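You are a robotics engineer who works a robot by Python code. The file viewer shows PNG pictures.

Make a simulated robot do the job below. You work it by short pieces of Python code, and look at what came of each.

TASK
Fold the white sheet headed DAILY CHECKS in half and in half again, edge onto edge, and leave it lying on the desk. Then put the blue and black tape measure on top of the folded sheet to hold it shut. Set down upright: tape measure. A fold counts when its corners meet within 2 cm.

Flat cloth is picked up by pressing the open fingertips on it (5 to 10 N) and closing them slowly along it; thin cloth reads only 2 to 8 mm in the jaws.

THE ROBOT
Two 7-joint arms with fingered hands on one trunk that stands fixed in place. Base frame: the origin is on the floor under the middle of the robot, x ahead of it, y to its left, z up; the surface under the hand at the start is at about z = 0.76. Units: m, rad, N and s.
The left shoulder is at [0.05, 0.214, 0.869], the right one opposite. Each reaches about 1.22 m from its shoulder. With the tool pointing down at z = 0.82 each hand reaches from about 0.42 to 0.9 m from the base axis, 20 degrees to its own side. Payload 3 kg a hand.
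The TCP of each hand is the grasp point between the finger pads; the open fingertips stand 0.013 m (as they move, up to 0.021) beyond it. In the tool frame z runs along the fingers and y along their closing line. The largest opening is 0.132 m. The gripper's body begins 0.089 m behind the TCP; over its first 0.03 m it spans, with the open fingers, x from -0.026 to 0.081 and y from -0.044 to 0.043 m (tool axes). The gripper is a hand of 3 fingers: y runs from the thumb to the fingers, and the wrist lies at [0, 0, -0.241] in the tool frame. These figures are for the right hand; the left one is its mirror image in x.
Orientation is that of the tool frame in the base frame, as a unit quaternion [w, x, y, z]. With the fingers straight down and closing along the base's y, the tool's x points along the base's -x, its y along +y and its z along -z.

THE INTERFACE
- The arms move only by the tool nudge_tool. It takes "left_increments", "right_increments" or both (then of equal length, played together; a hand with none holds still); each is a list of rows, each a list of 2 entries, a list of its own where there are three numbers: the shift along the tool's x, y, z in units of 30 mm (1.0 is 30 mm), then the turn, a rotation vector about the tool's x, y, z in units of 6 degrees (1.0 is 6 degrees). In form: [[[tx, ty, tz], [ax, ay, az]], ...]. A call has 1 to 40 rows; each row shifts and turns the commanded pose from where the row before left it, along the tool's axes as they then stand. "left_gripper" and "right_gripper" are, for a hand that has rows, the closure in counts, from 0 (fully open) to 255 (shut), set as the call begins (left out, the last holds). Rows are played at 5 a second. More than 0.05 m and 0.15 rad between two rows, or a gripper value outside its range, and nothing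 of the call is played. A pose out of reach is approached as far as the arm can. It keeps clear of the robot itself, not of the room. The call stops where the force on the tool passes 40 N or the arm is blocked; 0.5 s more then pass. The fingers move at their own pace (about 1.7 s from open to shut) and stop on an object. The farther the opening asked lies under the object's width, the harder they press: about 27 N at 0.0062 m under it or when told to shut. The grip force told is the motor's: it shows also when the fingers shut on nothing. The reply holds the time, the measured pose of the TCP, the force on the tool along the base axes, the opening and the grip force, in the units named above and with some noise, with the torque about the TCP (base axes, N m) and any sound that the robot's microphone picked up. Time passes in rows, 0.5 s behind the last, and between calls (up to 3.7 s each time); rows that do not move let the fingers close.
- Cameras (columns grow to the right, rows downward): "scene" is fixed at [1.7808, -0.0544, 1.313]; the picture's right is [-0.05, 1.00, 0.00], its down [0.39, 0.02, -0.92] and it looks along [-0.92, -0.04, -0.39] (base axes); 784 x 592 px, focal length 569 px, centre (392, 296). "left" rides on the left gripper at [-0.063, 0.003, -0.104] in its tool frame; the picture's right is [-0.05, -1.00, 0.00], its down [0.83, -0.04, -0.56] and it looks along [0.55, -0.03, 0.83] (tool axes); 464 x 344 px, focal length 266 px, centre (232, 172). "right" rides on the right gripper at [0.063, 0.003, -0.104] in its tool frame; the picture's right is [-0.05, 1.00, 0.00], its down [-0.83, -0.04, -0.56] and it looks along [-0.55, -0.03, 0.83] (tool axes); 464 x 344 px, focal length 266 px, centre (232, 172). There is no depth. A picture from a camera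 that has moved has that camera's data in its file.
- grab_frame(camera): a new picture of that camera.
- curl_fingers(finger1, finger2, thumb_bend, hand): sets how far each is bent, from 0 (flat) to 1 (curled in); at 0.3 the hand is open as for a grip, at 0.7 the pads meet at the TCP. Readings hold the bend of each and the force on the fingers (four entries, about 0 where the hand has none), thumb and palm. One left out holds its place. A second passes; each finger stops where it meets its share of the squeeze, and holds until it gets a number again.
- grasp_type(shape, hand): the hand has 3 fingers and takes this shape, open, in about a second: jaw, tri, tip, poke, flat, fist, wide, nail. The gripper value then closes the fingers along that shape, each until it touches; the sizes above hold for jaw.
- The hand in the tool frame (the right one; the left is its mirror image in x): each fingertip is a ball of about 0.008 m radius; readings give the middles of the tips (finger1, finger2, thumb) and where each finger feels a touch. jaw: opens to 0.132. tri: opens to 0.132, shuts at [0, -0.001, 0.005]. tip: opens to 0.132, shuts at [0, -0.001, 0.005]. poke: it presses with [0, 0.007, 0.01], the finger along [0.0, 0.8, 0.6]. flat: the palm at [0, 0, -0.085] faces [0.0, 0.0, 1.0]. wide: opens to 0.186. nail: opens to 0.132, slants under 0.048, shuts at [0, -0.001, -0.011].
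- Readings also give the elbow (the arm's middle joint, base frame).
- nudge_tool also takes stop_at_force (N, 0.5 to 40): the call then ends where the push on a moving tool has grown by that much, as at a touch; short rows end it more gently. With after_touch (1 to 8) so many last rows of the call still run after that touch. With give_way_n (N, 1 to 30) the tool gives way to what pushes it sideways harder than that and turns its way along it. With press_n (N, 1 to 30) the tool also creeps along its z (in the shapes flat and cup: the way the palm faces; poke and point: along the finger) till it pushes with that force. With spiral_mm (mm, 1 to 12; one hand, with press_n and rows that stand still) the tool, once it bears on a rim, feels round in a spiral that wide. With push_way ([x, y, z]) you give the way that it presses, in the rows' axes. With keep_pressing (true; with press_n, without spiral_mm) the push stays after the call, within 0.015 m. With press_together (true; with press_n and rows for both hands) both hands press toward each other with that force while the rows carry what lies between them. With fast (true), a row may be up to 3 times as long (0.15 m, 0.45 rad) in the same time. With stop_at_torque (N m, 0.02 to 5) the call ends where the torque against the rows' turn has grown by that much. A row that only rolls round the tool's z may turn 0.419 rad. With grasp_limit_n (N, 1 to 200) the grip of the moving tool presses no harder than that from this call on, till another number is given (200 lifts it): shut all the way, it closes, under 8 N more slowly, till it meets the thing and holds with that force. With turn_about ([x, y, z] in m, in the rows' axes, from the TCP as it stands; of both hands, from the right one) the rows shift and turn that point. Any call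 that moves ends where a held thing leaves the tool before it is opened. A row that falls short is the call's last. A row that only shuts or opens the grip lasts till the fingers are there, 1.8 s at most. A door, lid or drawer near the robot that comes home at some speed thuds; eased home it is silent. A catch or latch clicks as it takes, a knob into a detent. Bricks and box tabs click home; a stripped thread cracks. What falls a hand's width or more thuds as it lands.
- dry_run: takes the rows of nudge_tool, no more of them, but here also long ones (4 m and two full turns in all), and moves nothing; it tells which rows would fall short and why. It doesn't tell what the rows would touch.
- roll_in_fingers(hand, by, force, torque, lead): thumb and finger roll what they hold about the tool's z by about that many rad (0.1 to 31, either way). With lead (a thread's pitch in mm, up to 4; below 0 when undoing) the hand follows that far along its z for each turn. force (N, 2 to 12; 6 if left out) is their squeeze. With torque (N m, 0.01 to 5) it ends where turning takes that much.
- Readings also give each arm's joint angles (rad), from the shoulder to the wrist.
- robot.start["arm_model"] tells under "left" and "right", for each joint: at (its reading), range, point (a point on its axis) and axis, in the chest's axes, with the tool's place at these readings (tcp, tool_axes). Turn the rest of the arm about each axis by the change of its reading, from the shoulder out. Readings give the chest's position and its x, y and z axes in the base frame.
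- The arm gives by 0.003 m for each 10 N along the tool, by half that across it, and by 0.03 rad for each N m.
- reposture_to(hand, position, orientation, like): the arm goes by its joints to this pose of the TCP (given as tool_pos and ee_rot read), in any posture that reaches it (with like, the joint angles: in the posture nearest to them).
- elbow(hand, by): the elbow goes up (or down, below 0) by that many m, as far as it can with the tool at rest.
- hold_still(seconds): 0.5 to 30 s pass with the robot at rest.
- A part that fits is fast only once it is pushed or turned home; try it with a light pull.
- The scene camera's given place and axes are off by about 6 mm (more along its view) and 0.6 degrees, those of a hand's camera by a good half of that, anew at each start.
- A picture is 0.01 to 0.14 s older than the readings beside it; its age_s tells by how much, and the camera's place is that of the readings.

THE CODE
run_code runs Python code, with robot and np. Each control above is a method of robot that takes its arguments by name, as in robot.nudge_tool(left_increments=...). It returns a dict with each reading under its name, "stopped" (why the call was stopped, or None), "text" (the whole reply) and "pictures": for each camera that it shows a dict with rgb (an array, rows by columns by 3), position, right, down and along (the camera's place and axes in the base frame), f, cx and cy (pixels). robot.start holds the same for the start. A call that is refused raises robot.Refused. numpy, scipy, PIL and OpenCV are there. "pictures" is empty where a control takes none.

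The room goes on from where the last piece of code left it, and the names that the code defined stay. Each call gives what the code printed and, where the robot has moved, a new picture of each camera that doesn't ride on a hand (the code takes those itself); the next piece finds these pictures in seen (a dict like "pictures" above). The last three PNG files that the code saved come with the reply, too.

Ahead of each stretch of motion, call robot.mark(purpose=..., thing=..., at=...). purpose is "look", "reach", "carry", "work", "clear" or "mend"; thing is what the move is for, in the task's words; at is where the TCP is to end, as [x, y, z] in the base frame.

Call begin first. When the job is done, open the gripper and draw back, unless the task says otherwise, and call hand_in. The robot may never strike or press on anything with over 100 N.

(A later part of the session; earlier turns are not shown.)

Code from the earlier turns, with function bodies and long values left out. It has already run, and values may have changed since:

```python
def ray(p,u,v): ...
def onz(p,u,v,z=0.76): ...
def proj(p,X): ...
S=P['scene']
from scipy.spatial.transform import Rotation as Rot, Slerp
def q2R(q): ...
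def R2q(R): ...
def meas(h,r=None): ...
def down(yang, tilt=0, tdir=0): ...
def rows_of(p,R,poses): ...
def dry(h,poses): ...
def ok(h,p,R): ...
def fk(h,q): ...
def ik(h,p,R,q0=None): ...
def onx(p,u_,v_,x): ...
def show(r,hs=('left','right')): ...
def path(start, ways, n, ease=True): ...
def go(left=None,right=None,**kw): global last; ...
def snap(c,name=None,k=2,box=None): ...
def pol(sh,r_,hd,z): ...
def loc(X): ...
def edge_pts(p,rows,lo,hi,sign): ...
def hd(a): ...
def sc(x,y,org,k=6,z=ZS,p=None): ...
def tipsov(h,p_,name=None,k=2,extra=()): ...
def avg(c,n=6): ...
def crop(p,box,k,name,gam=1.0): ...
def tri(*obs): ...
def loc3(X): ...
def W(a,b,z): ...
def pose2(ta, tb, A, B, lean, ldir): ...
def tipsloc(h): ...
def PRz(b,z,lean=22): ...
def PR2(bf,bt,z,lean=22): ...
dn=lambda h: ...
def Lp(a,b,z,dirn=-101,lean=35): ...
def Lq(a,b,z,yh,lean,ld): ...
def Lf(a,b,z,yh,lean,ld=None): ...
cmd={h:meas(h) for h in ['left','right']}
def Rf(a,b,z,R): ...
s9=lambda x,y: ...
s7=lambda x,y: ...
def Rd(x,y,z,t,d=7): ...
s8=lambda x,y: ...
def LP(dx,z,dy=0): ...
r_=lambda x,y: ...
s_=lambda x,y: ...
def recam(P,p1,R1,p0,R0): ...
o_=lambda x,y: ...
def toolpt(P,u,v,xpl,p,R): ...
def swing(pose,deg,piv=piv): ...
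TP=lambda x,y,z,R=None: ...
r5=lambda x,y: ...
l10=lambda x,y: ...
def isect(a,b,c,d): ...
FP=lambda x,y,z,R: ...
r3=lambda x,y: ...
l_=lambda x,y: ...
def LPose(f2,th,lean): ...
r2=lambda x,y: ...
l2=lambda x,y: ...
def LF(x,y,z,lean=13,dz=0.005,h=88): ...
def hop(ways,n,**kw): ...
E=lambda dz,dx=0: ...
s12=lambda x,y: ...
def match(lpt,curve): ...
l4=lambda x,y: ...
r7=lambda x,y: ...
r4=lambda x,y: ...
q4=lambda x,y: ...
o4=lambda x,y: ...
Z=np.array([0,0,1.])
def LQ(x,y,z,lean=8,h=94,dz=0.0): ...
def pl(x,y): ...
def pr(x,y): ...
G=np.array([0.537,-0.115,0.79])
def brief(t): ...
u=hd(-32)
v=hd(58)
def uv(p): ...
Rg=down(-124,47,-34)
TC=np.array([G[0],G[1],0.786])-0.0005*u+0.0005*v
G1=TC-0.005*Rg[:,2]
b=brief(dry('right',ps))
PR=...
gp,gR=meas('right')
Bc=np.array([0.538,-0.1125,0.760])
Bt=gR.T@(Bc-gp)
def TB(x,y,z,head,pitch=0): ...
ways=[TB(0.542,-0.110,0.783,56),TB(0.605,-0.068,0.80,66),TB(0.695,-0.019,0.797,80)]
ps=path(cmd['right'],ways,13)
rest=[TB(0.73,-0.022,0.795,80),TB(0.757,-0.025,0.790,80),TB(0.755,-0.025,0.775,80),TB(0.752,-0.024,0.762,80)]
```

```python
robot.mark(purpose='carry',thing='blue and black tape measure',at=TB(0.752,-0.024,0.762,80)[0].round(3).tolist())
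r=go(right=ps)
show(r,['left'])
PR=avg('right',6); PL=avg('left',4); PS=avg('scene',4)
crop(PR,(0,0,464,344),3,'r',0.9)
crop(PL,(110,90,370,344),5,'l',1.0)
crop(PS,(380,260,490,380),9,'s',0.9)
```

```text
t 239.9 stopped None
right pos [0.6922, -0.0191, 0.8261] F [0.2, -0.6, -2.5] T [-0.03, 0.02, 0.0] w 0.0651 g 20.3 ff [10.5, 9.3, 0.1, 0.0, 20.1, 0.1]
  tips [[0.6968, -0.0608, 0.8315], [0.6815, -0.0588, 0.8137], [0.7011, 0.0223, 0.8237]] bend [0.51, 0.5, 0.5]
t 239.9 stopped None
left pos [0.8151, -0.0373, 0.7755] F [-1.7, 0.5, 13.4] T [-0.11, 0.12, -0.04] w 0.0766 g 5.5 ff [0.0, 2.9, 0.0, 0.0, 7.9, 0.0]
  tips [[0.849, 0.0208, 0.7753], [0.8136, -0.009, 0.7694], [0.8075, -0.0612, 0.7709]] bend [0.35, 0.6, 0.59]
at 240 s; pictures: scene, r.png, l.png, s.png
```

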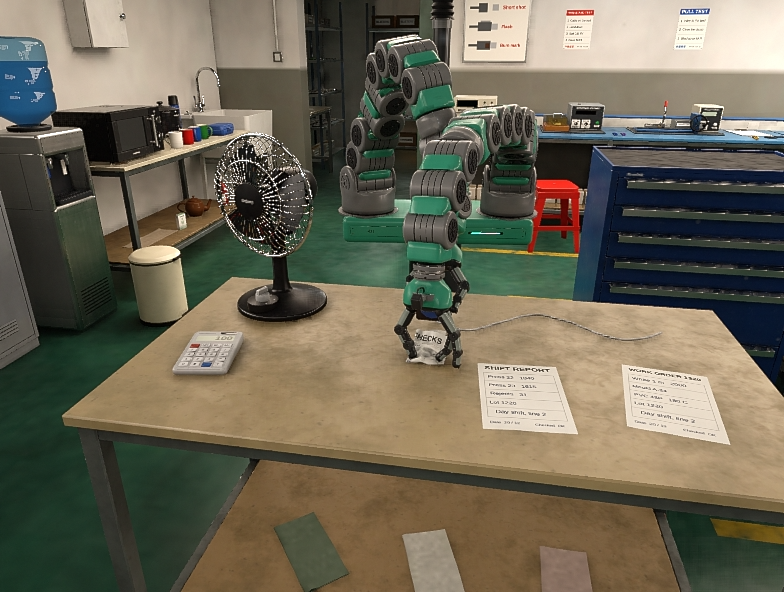

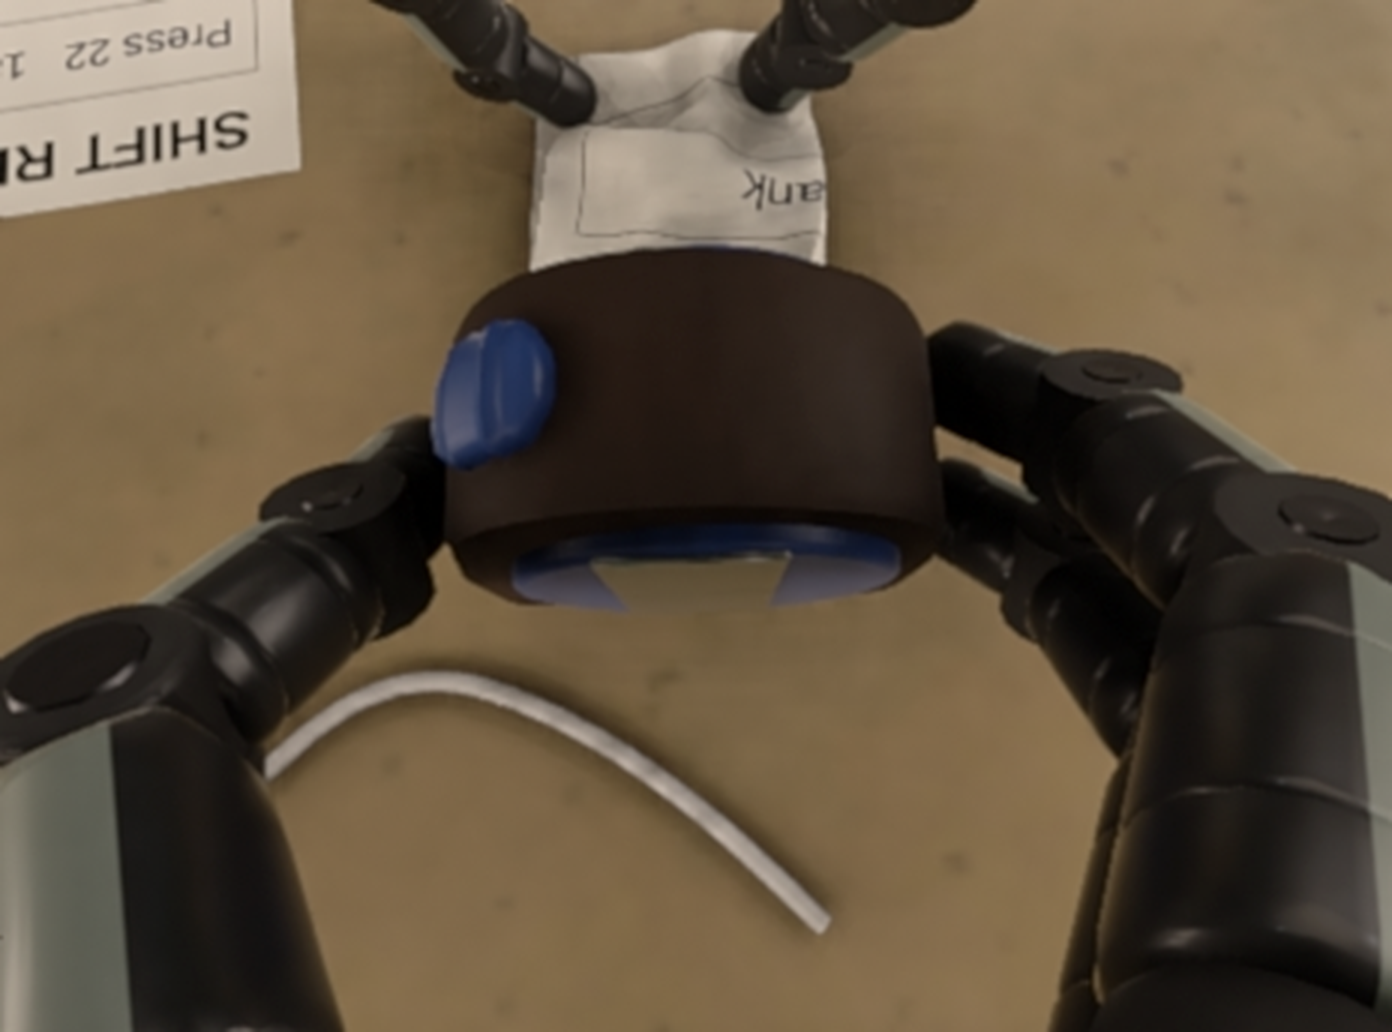

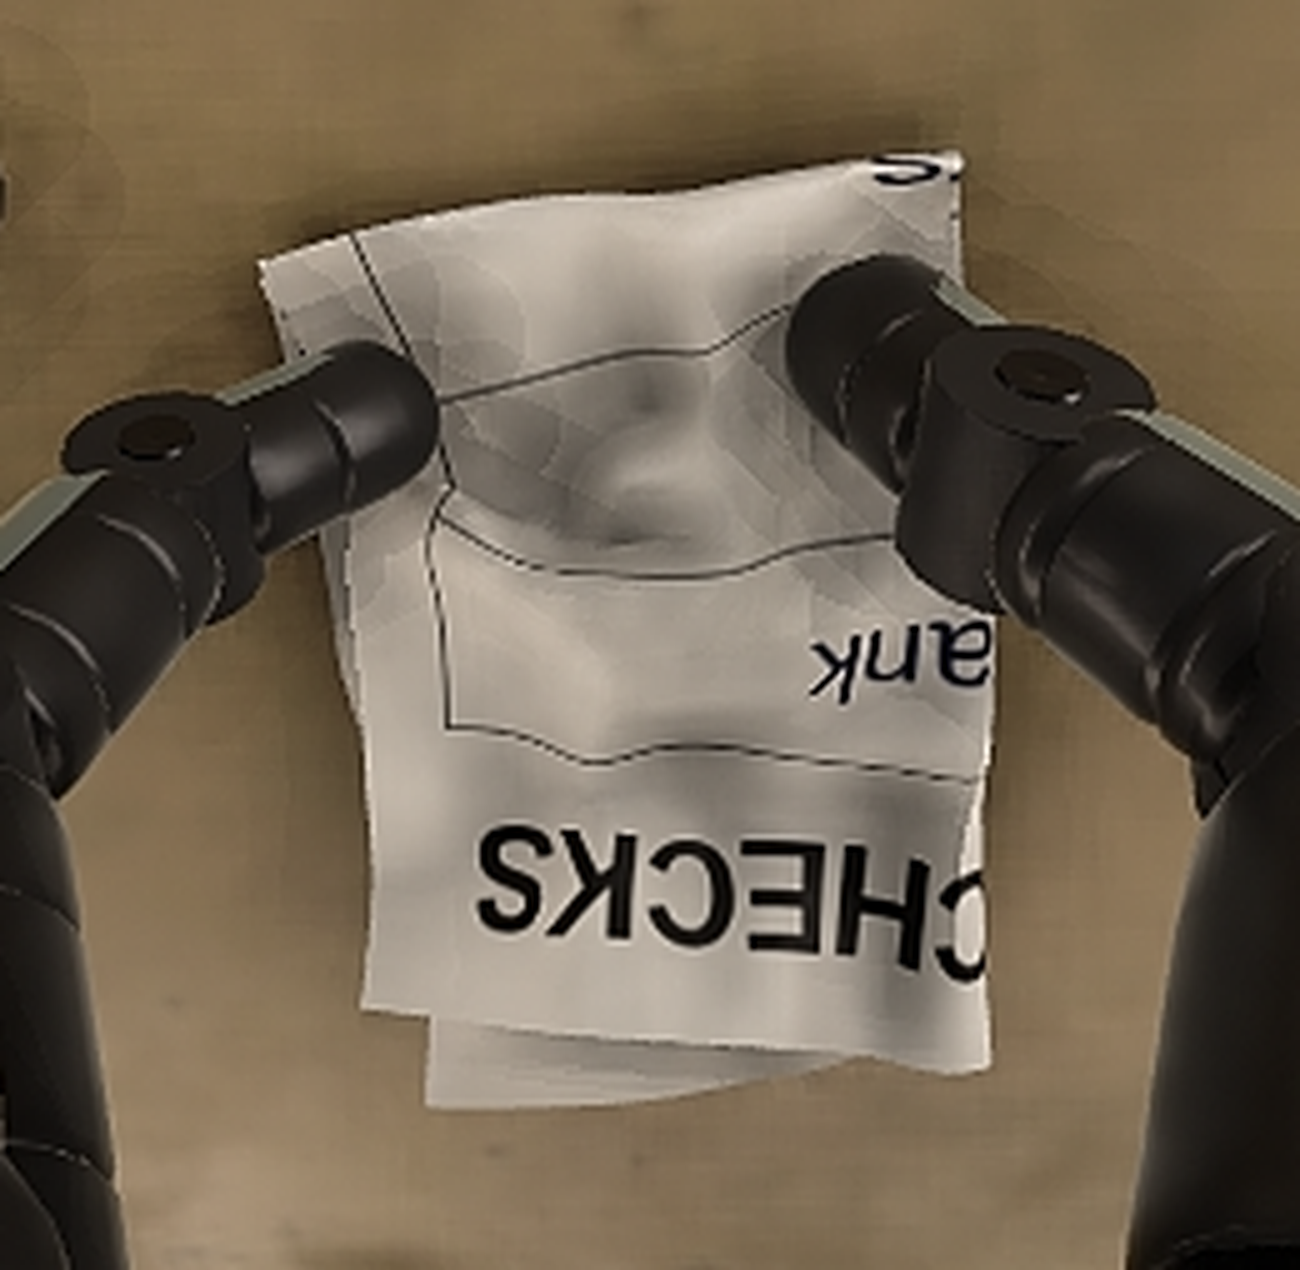

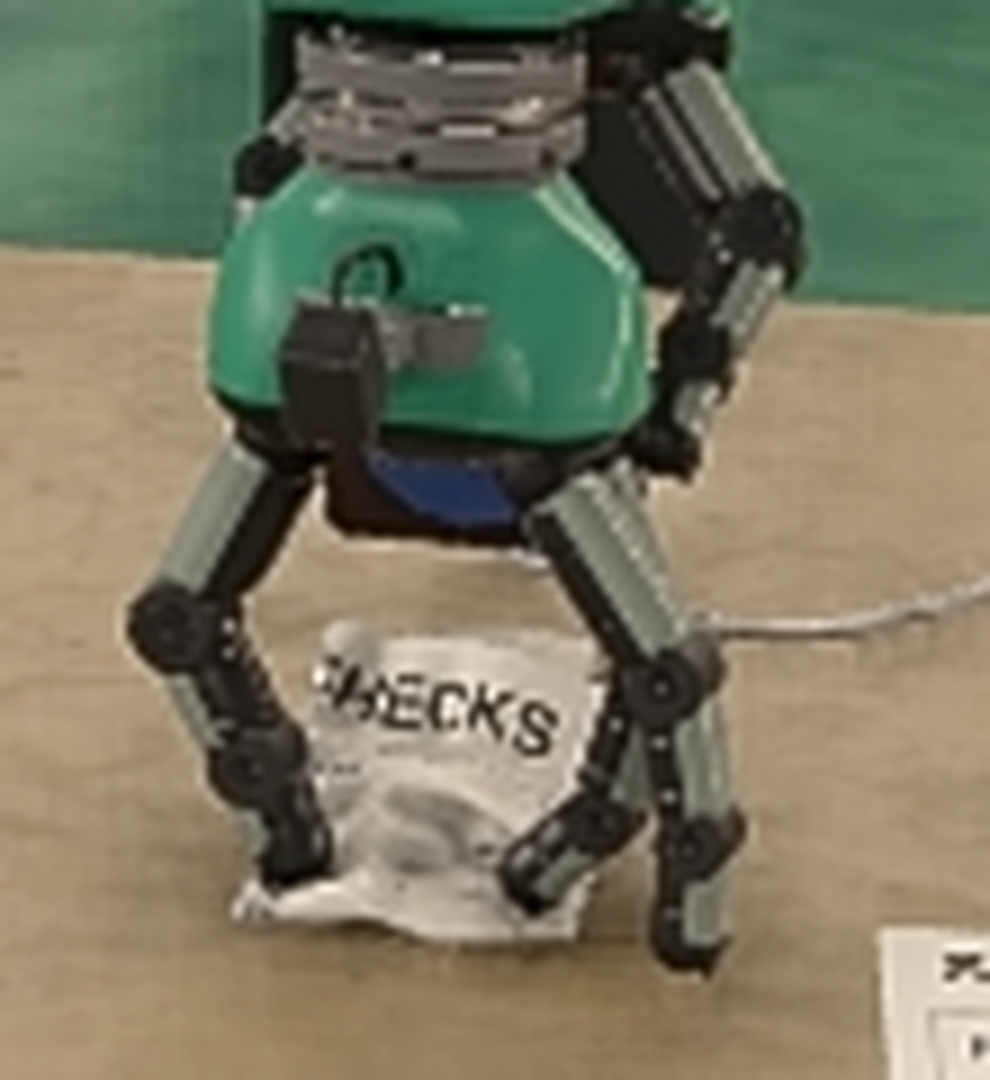

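```python
cmd['right']=meas('right')
for pt_ in (0,-5,-10):
    for x_,z_ in ((0.75,0.791),(0.756,0.791),(0.756,0.785),(0.756,0.778),(0.756,0.762),(0.762,0.762)):
        ps=path(cmd['right'],[TB(0.725,-0.021,0.795,80,pt_),TB(x_,-0.025,z_,80,pt_)],6) if z_>0.78 else path(cmd['right'],[TB(0.725,-0.021,0.795,80,-10),TB(0.75,-0.024,0.791,80,-10),TB(x_,-0.025,z_,80,pt_)],10)
        print(pt_,x_,z_,brief(dry('right',ps))[:110])
print(tri((PR,580/3,234/3),(PL,110+448/5,90+726/5)))
print(onz(PR,531/3,270/3,0.768),onz(PR,825/3,262/3,0.768))
```

```text
0 0.75 0.791 ok
0 0.756 0.791 ok
0 0.756 0.785 ok
0 0.756 0.778 ok
0 0.756 0.762 ok
0 0.762 0.762 ok
-5 0.75 0.791 ok
-5 0.756 0.791 ok
-5 0.756 0.785 ok
-5 0.756 0.778 ok
-5 0.756 0.762 ok
-5 0.762 0.762 ok
-10 0.75 0.791 ok
-10 0.756 0.791 ok
-10 0.756 0.785 ok
-10 0.756 0.778 ok
-10 0.756 0.762 ok
-10 0.762 0.762 ok
(array([ 0.7757, -0.0063,  0.7669]), [array([2.2, 0.3]), array([-2.9,  0.4])])
[0.7687 0.0084 0.768 ] [ 0.755 -0.061  0.768]
at 240 s; pictures: scene
```

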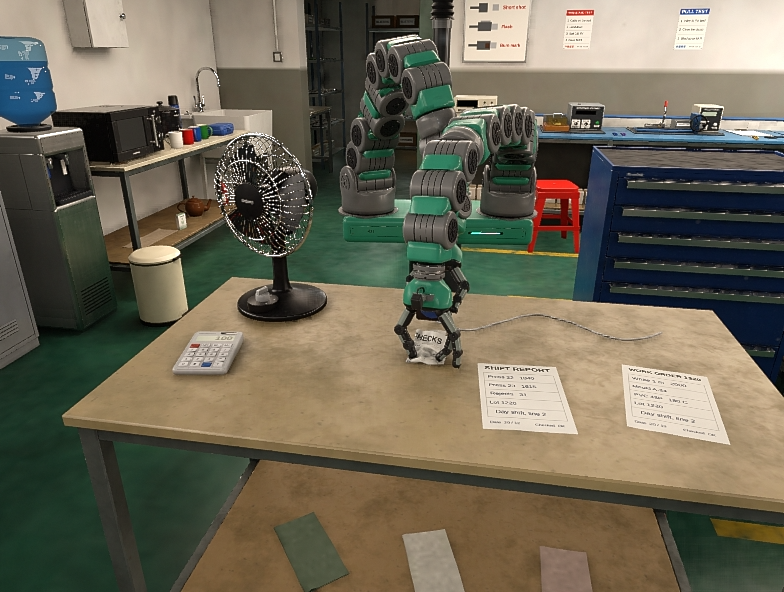

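```python
ways=[TB(0.726,-0.021,0.796,80,-7),TB(0.752,-0.0245,0.794,80,-8),TB(0.7565,-0.025,0.787,80,-7),TB(0.755,-0.0245,0.777,80,-3),TB(0.753,-0.024,0.769,80,0)]
ps=path(cmd['right'],ways,14)
b=brief(dry('right',ps)); print(b)
if b=='ok':
    r=go(right=ps,stop_at_force=5)
    show(r,['left'])
    m=meas('right'); print('B',(m[0]+m[1]@Bt).round(4))
    PR=avg('right',6); PL=avg('left',4); PS=avg('scene',4)
    crop(PR,(100,40,360,260),5,'r',0.8)
    crop(PL,(110,90,370,344),5,'l',0.9)
    crop(PS,(385,290,475,380),11,'s',0.9)
```

```text
ok
t 244.6 stopped None
right pos [0.749, -0.0246, 0.7978] F [0.3, 0.0, -1.4] T [0.01, 0.01, -0.02] w 0.065 g 19.9 ff [10.6, 9.5, 0.1, 0.0, 20.2, 0.0]
  tips [[0.7532, -0.0663, 0.8032], [0.7379, -0.0643, 0.7855], [0.7583, 0.0167, 0.7953]] bend [0.51, 0.5, 0.5]
t 244.6 stopped None
left pos [0.8151, -0.0372, 0.7755] F [-1.6, 0.4, 13.1] T [-0.1, 0.12, -0.02] w 0.0766 g 5.4 ff [0.1, 2.8, 0.1, 0.0, 7.4, 0.0]
  tips [[0.8492, 0.0209, 0.7752], [0.8137, -0.0089, 0.7693], [0.8074, -0.0611, 0.771]] bend [0.35, 0.6, 0.59]
B [ 0.7524 -0.0245  0.769 ]
at 245 s; pictures: scene, r.png, l.png, s.png
```

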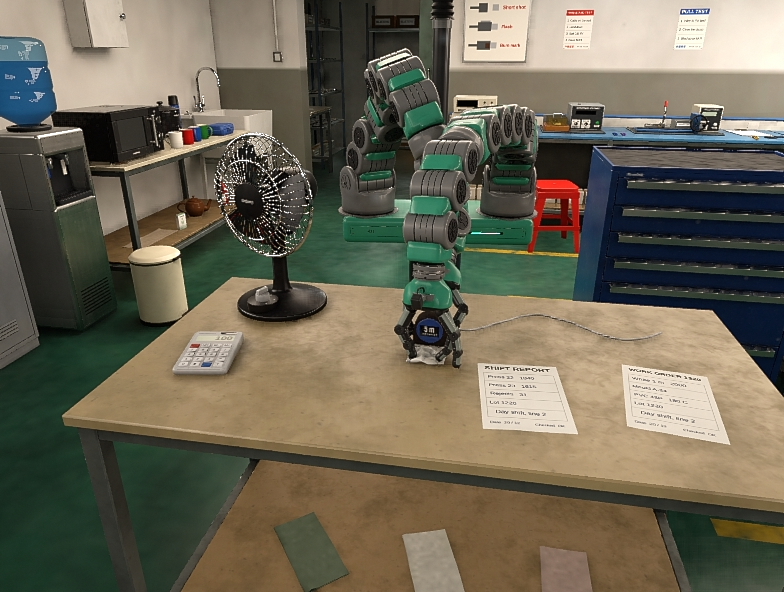

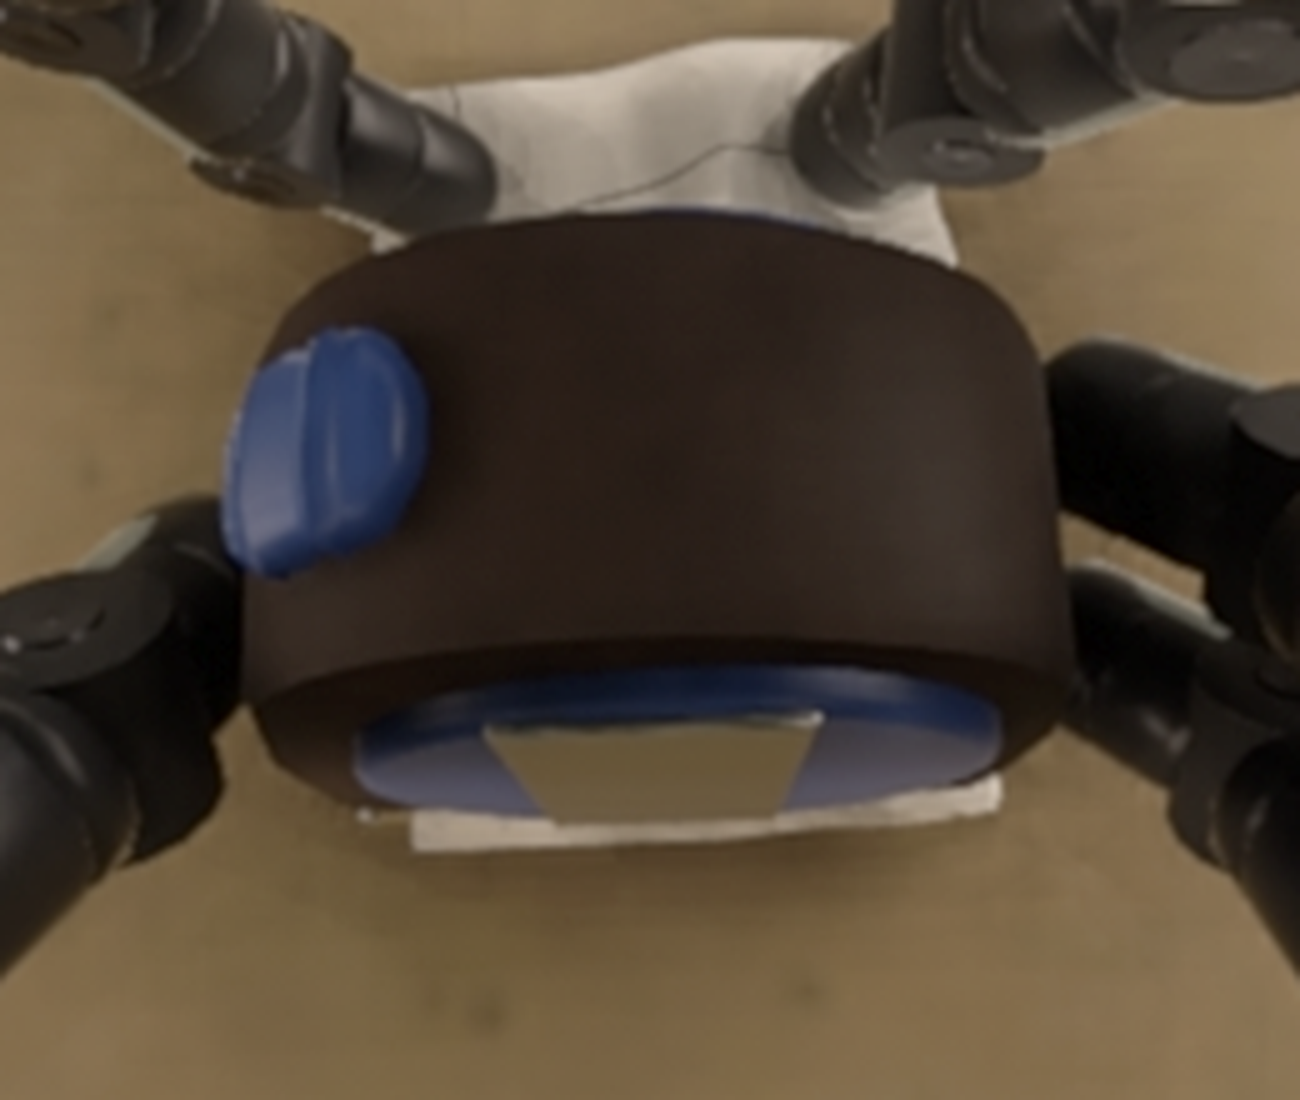

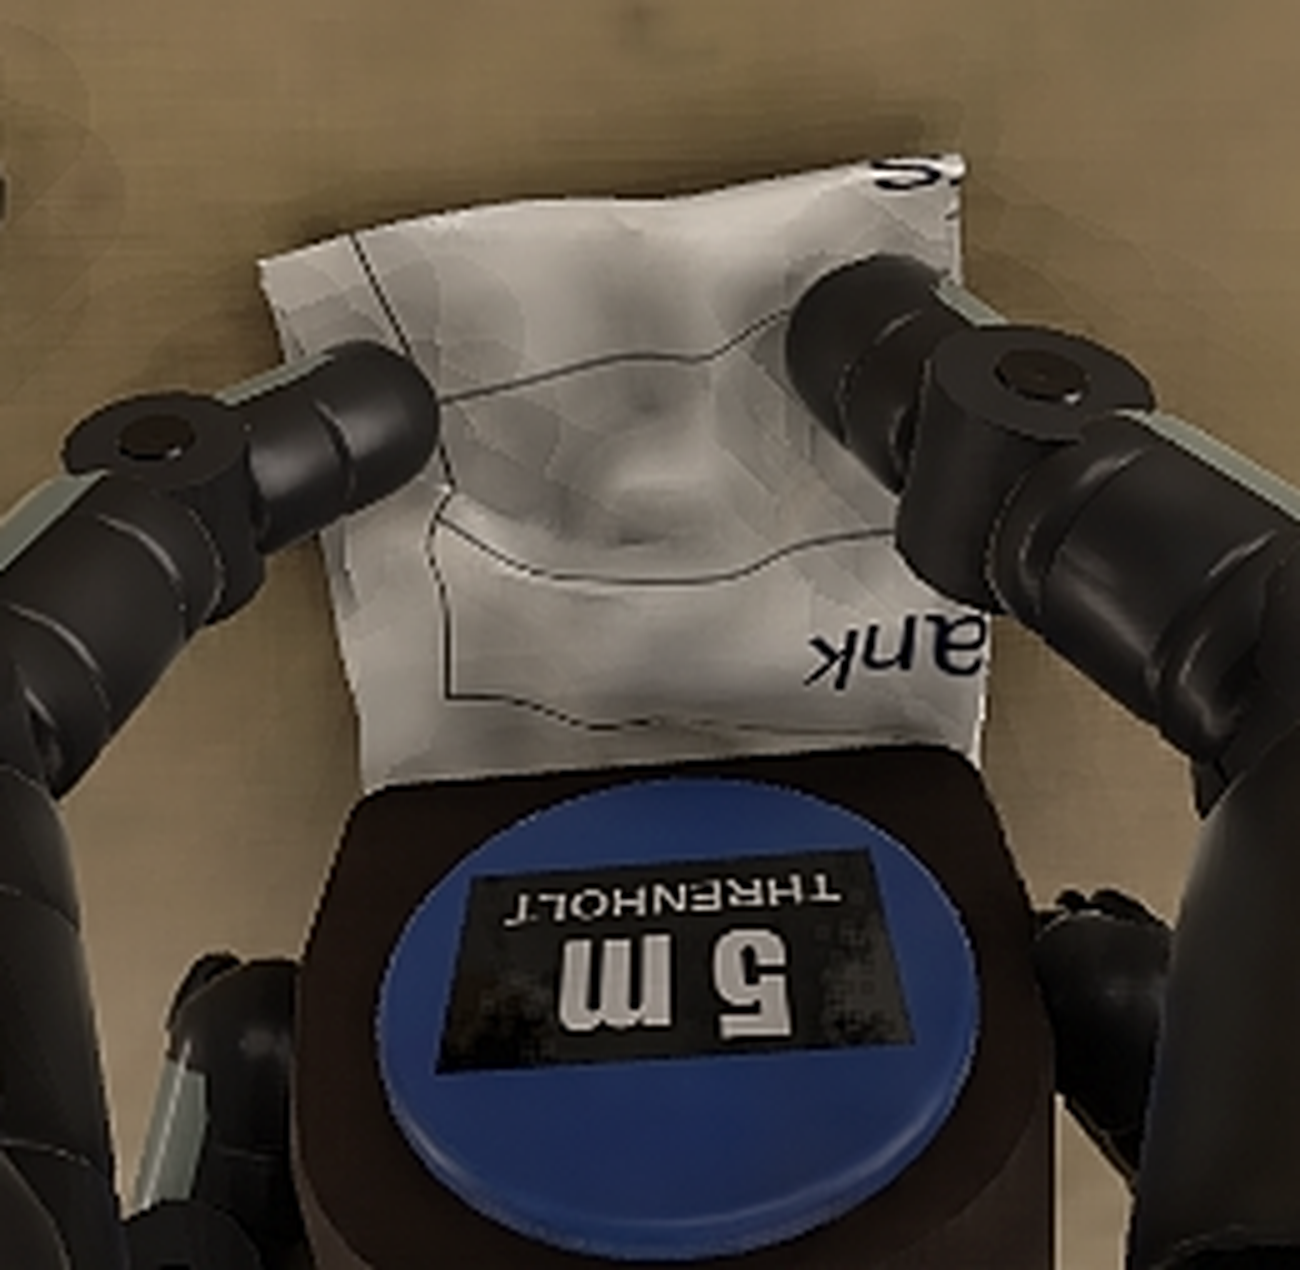

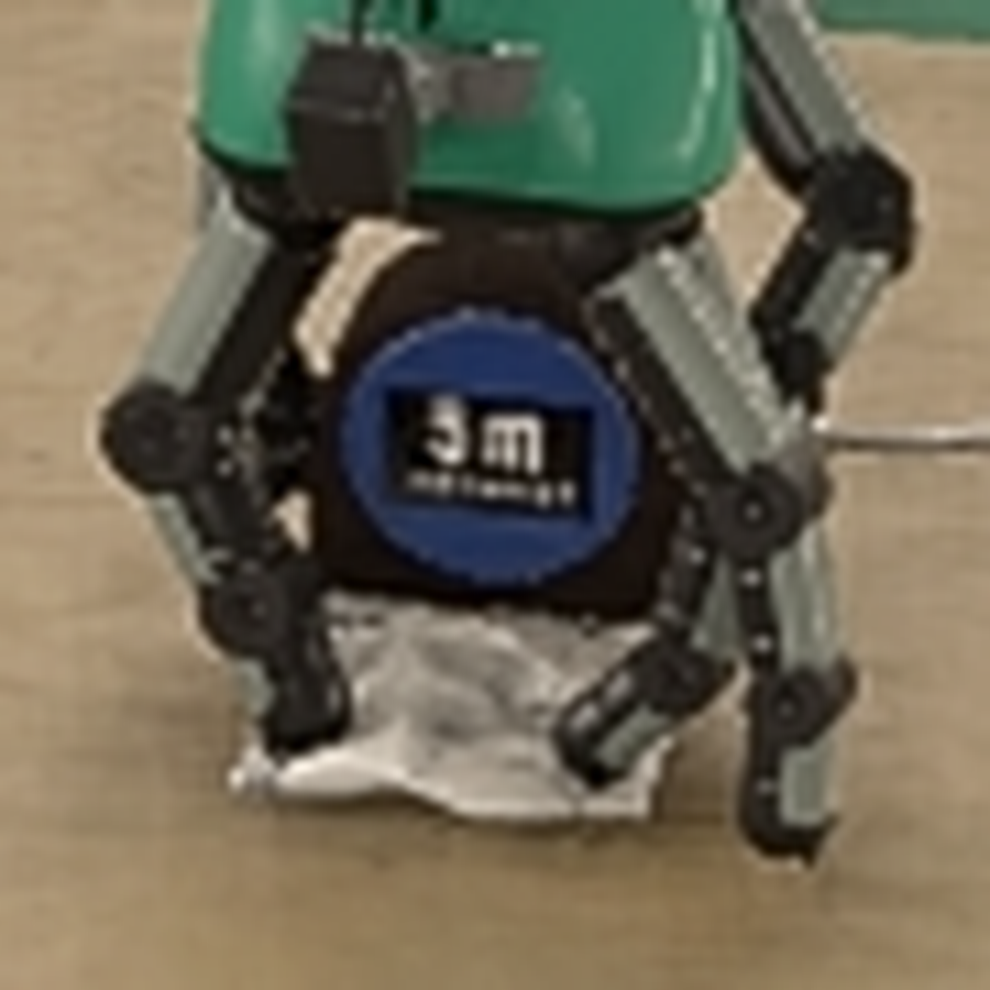

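```python
for nm,px,zs in [('inner',(182.6,210.2),[0.765,0.769,0.772]),('foot?',(172,204),[0.761,0.765,0.769]),('crease',(300,201),[0.765,0.769])]:
    print(nm,[np.round(onz(PR,px[0],px[1],z),4).tolist() for z in zs])
for nm,p_ in [('foot',(0.7416,0.0136,0.761)),('leaf',(0.742,0.009,0.765)),('outer',(0.746,0.014,0.769))]: print(nm,np.round(proj(PR,np.array(p_)),1))
print(np.round(onz(PL,110+365/5,90+785/5,0.768),4),np.round(onz(PL,110+448/5,90+695/5,0.765),4))
crop(PR,(145,175,215,225),18,'r',0.6)
```

```text
inner [[0.7362, 0.0081, 0.765], [0.7357, 0.0073, 0.769], [0.7353, 0.0067, 0.772]]
foot? [[0.7416, 0.0143, 0.761], [0.7409, 0.0134, 0.765], [0.7403, 0.0125, 0.769]]
crease [[0.7273, -0.057, 0.765], [0.7271, -0.0561, 0.769]]
foot [173.2 203.7]
leaf [179.3 200.5]
outer [167.7 194.5]
[0.7712 0.0032 0.768 ] [ 0.7784 -0.0087  0.765 ]
at 245 s; pictures: r.png
```

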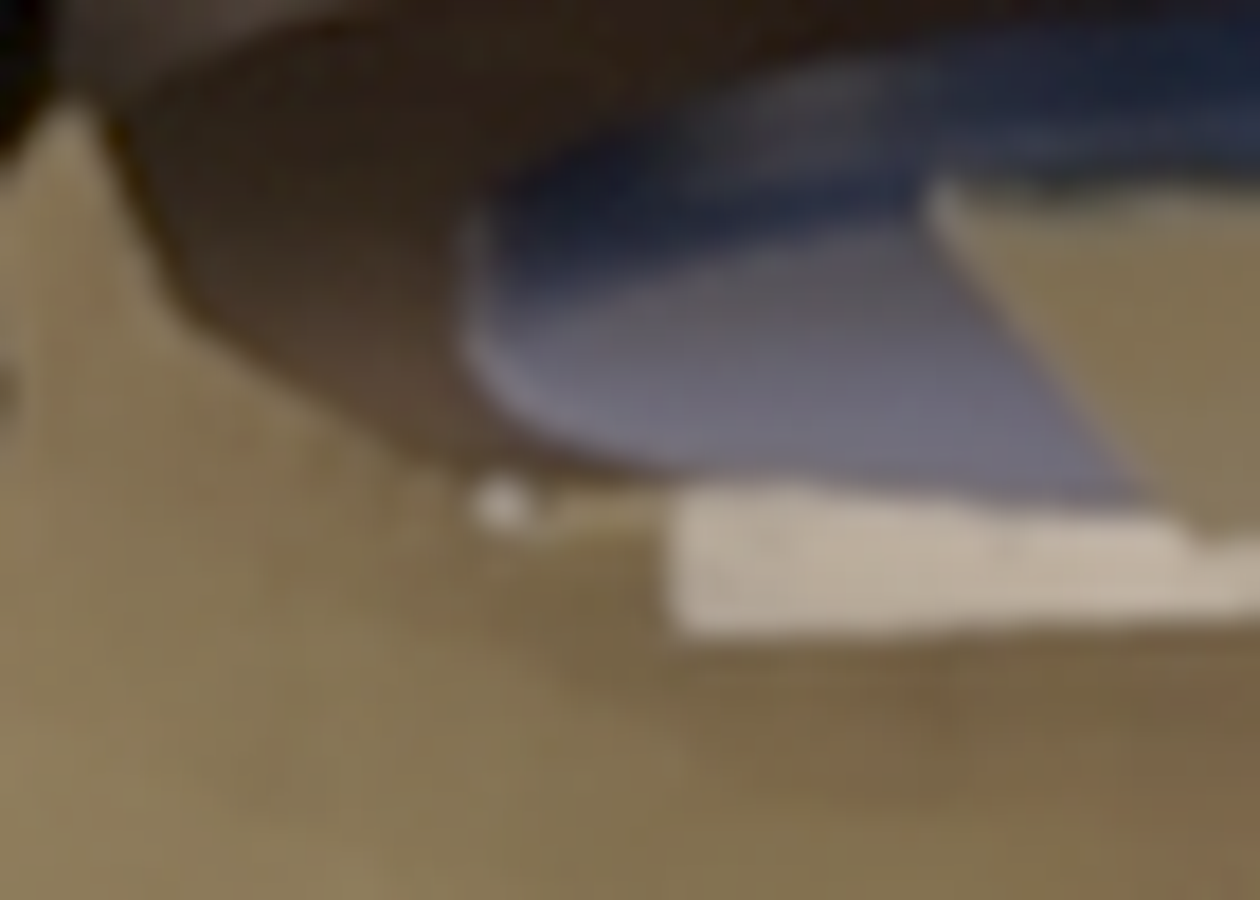

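```python
ps=path(cmd['right'],[TB(0.7525,-0.024,0.7595,80,0)],7)
r=go(right=ps,stop_at_force=6)
m=meas('right'); print('B',(m[0]+m[1]@Bt).round(4), (cmd['right'][0]+cmd['right'][1]@Bt).round(4))
show(r,['left'])
PR=avg('right',6); PL=avg('left',4)
crop(PR,(100,40,360,260),5,'r',0.8)
crop(PL,(110,90,370,344),5,'l',0.9)
```

```text
t 246.8 stopped stopped in row 7 (right hand): the force on the tool changed by as much as was asked; the commanded pose now lies on the row's line, as far along as the tool got
right pos [0.7474, -0.0241, 0.7922] F [-0.6, 0.3, -0.7] T [-0.02, 0.0, 0.0] w 0.065 g 20.3 ff [11.1, 9.2, 0.0, 0.1, 20.6, 0.0]
  tips [[0.7526, -0.0645, 0.7975], [0.7363, -0.0638, 0.7799], [0.7567, 0.0172, 0.7897]] bend [0.51, 0.5, 0.5]
B [ 0.7508 -0.024   0.7634] [ 0.7508 -0.024   0.7634]
t 246.8 stopped stopped in row 7 (right hand): the force on the tool changed by as much as was asked; the commanded pose now lies on the row's line, as far along as the tool got
left pos [0.8152, -0.0373, 0.7755] F [-1.7, 0.1, 13.2] T [-0.09, 0.09, -0.07] w 0.0766 g 5.3 ff [0.0, 2.8, 0.0, 0.0, 7.6, 0.0]
  tips [[0.8491, 0.0209, 0.7754], [0.8137, -0.009, 0.7694], [0.8076, -0.0612, 0.7709]] bend [0.35, 0.6, 0.59]
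at 247 s; pictures: scene, r.png, l.png
```

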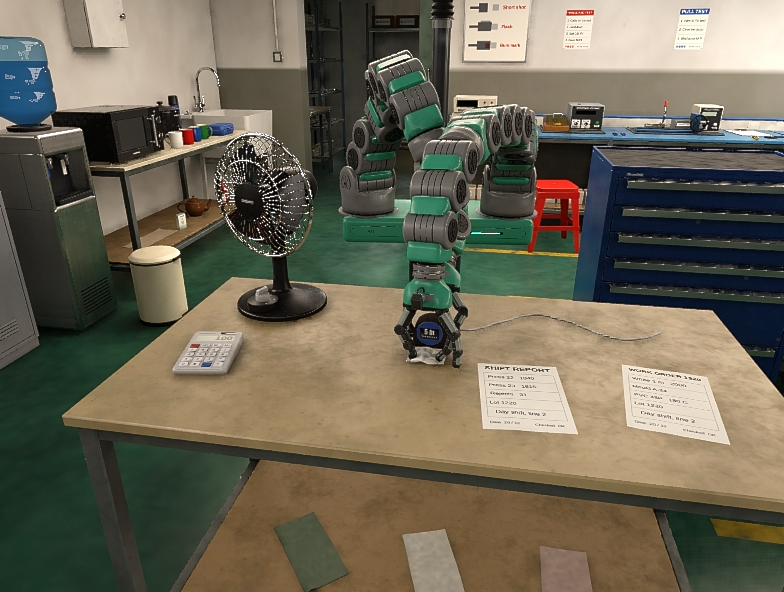

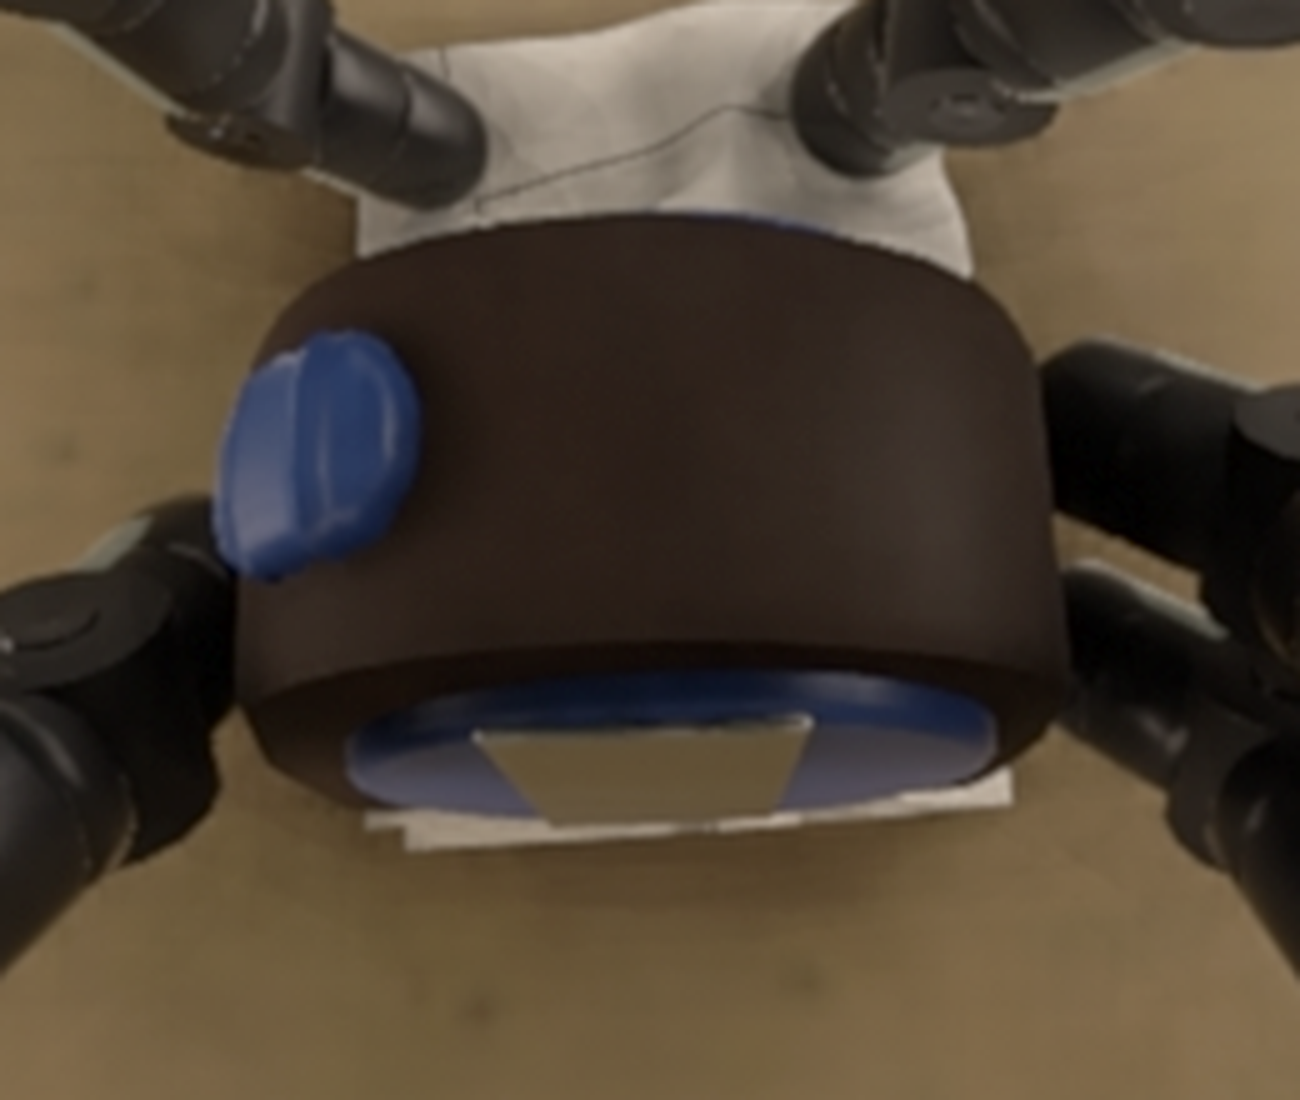

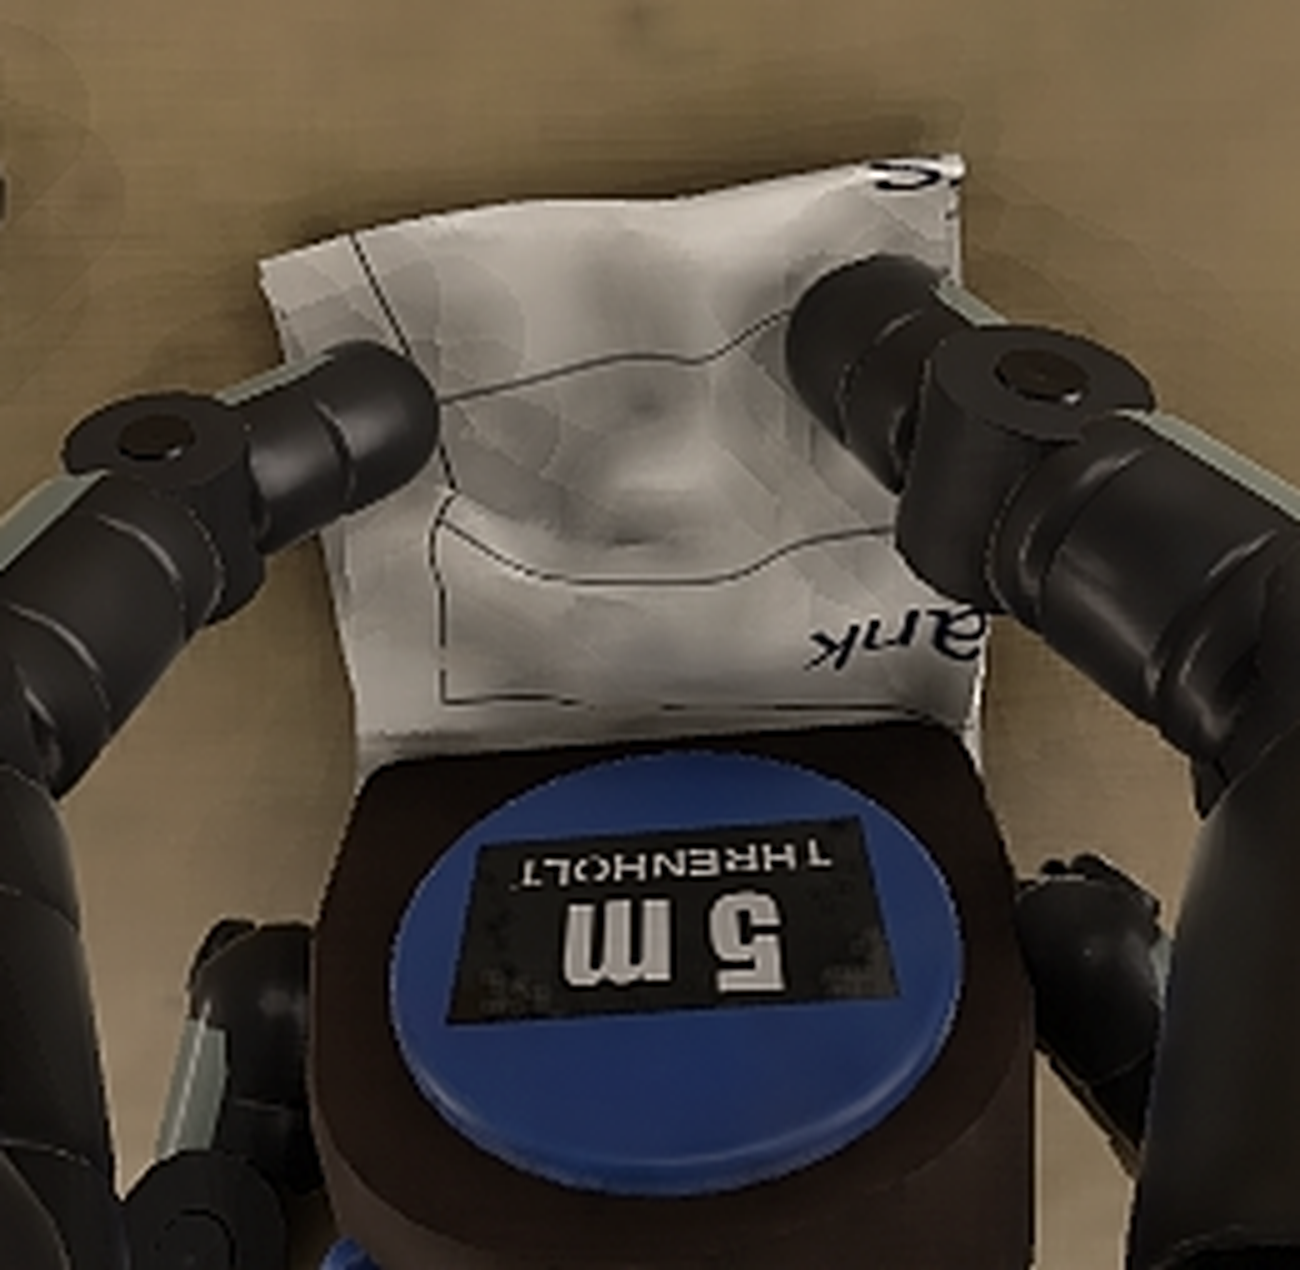

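```python
p0,R0=cmd['right']=meas('right')
ax=hd(-10)
ps=[(p0+np.array([0,0,-0.0005]),R0)]*3+path((p0,R0),[(p0-0.03*ax+0.012*Z,R0),(p0-0.085*ax+0.035*Z,R0)],6)
b=brief(dry('right',ps)); print(b)
robot.mark(purpose='clear',thing='blue and black tape measure',at=ps[-1][0].round(3).tolist())
if b=='ok':
    r=go(right=ps,right_gripper=45)
    show(r,['left'])
    PR=avg('right',6); PL=avg('left',4); PS=avg('scene',4)
    crop(PR,(140,0,340,160),7,'r',0.8)
    crop(PL,(110,90,370,344),5,'l',0.9)
    crop(PS,(385,290,475,380),11,'s',0.9)
```

```text
ok
t 250.3 stopped None
right pos [0.6659, -0.0106, 0.8263] F [-0.6, -0.4, 0.1] T [-0.01, 0.02, -0.03] w 0.1079 g 0.1 ff [0.0, 0.0, 0.0, 0.0, 0.1, 0.0]
  tips [[0.6666, -0.0736, 0.8321], [0.6513, -0.0702, 0.8151], [0.6788, 0.0508, 0.8228]] bend [0.37, 0.37, 0.38]
t 250.3 stopped None
left pos [0.8152, -0.0373, 0.7755] F [-2.1, -0.2, 11.7] T [-0.12, 0.15, 0.03] w 0.0766 g 4.8 ff [0.0, 2.7, 0.1, 0.0, 7.1, 0.1]
  tips [[0.8491, 0.0209, 0.7754], [0.8137, -0.009, 0.7694], [0.8076, -0.0612, 0.7709]] bend [0.35, 0.6, 0.59]
at 250 s; pictures: scene, r.png, l.png, s.png
```

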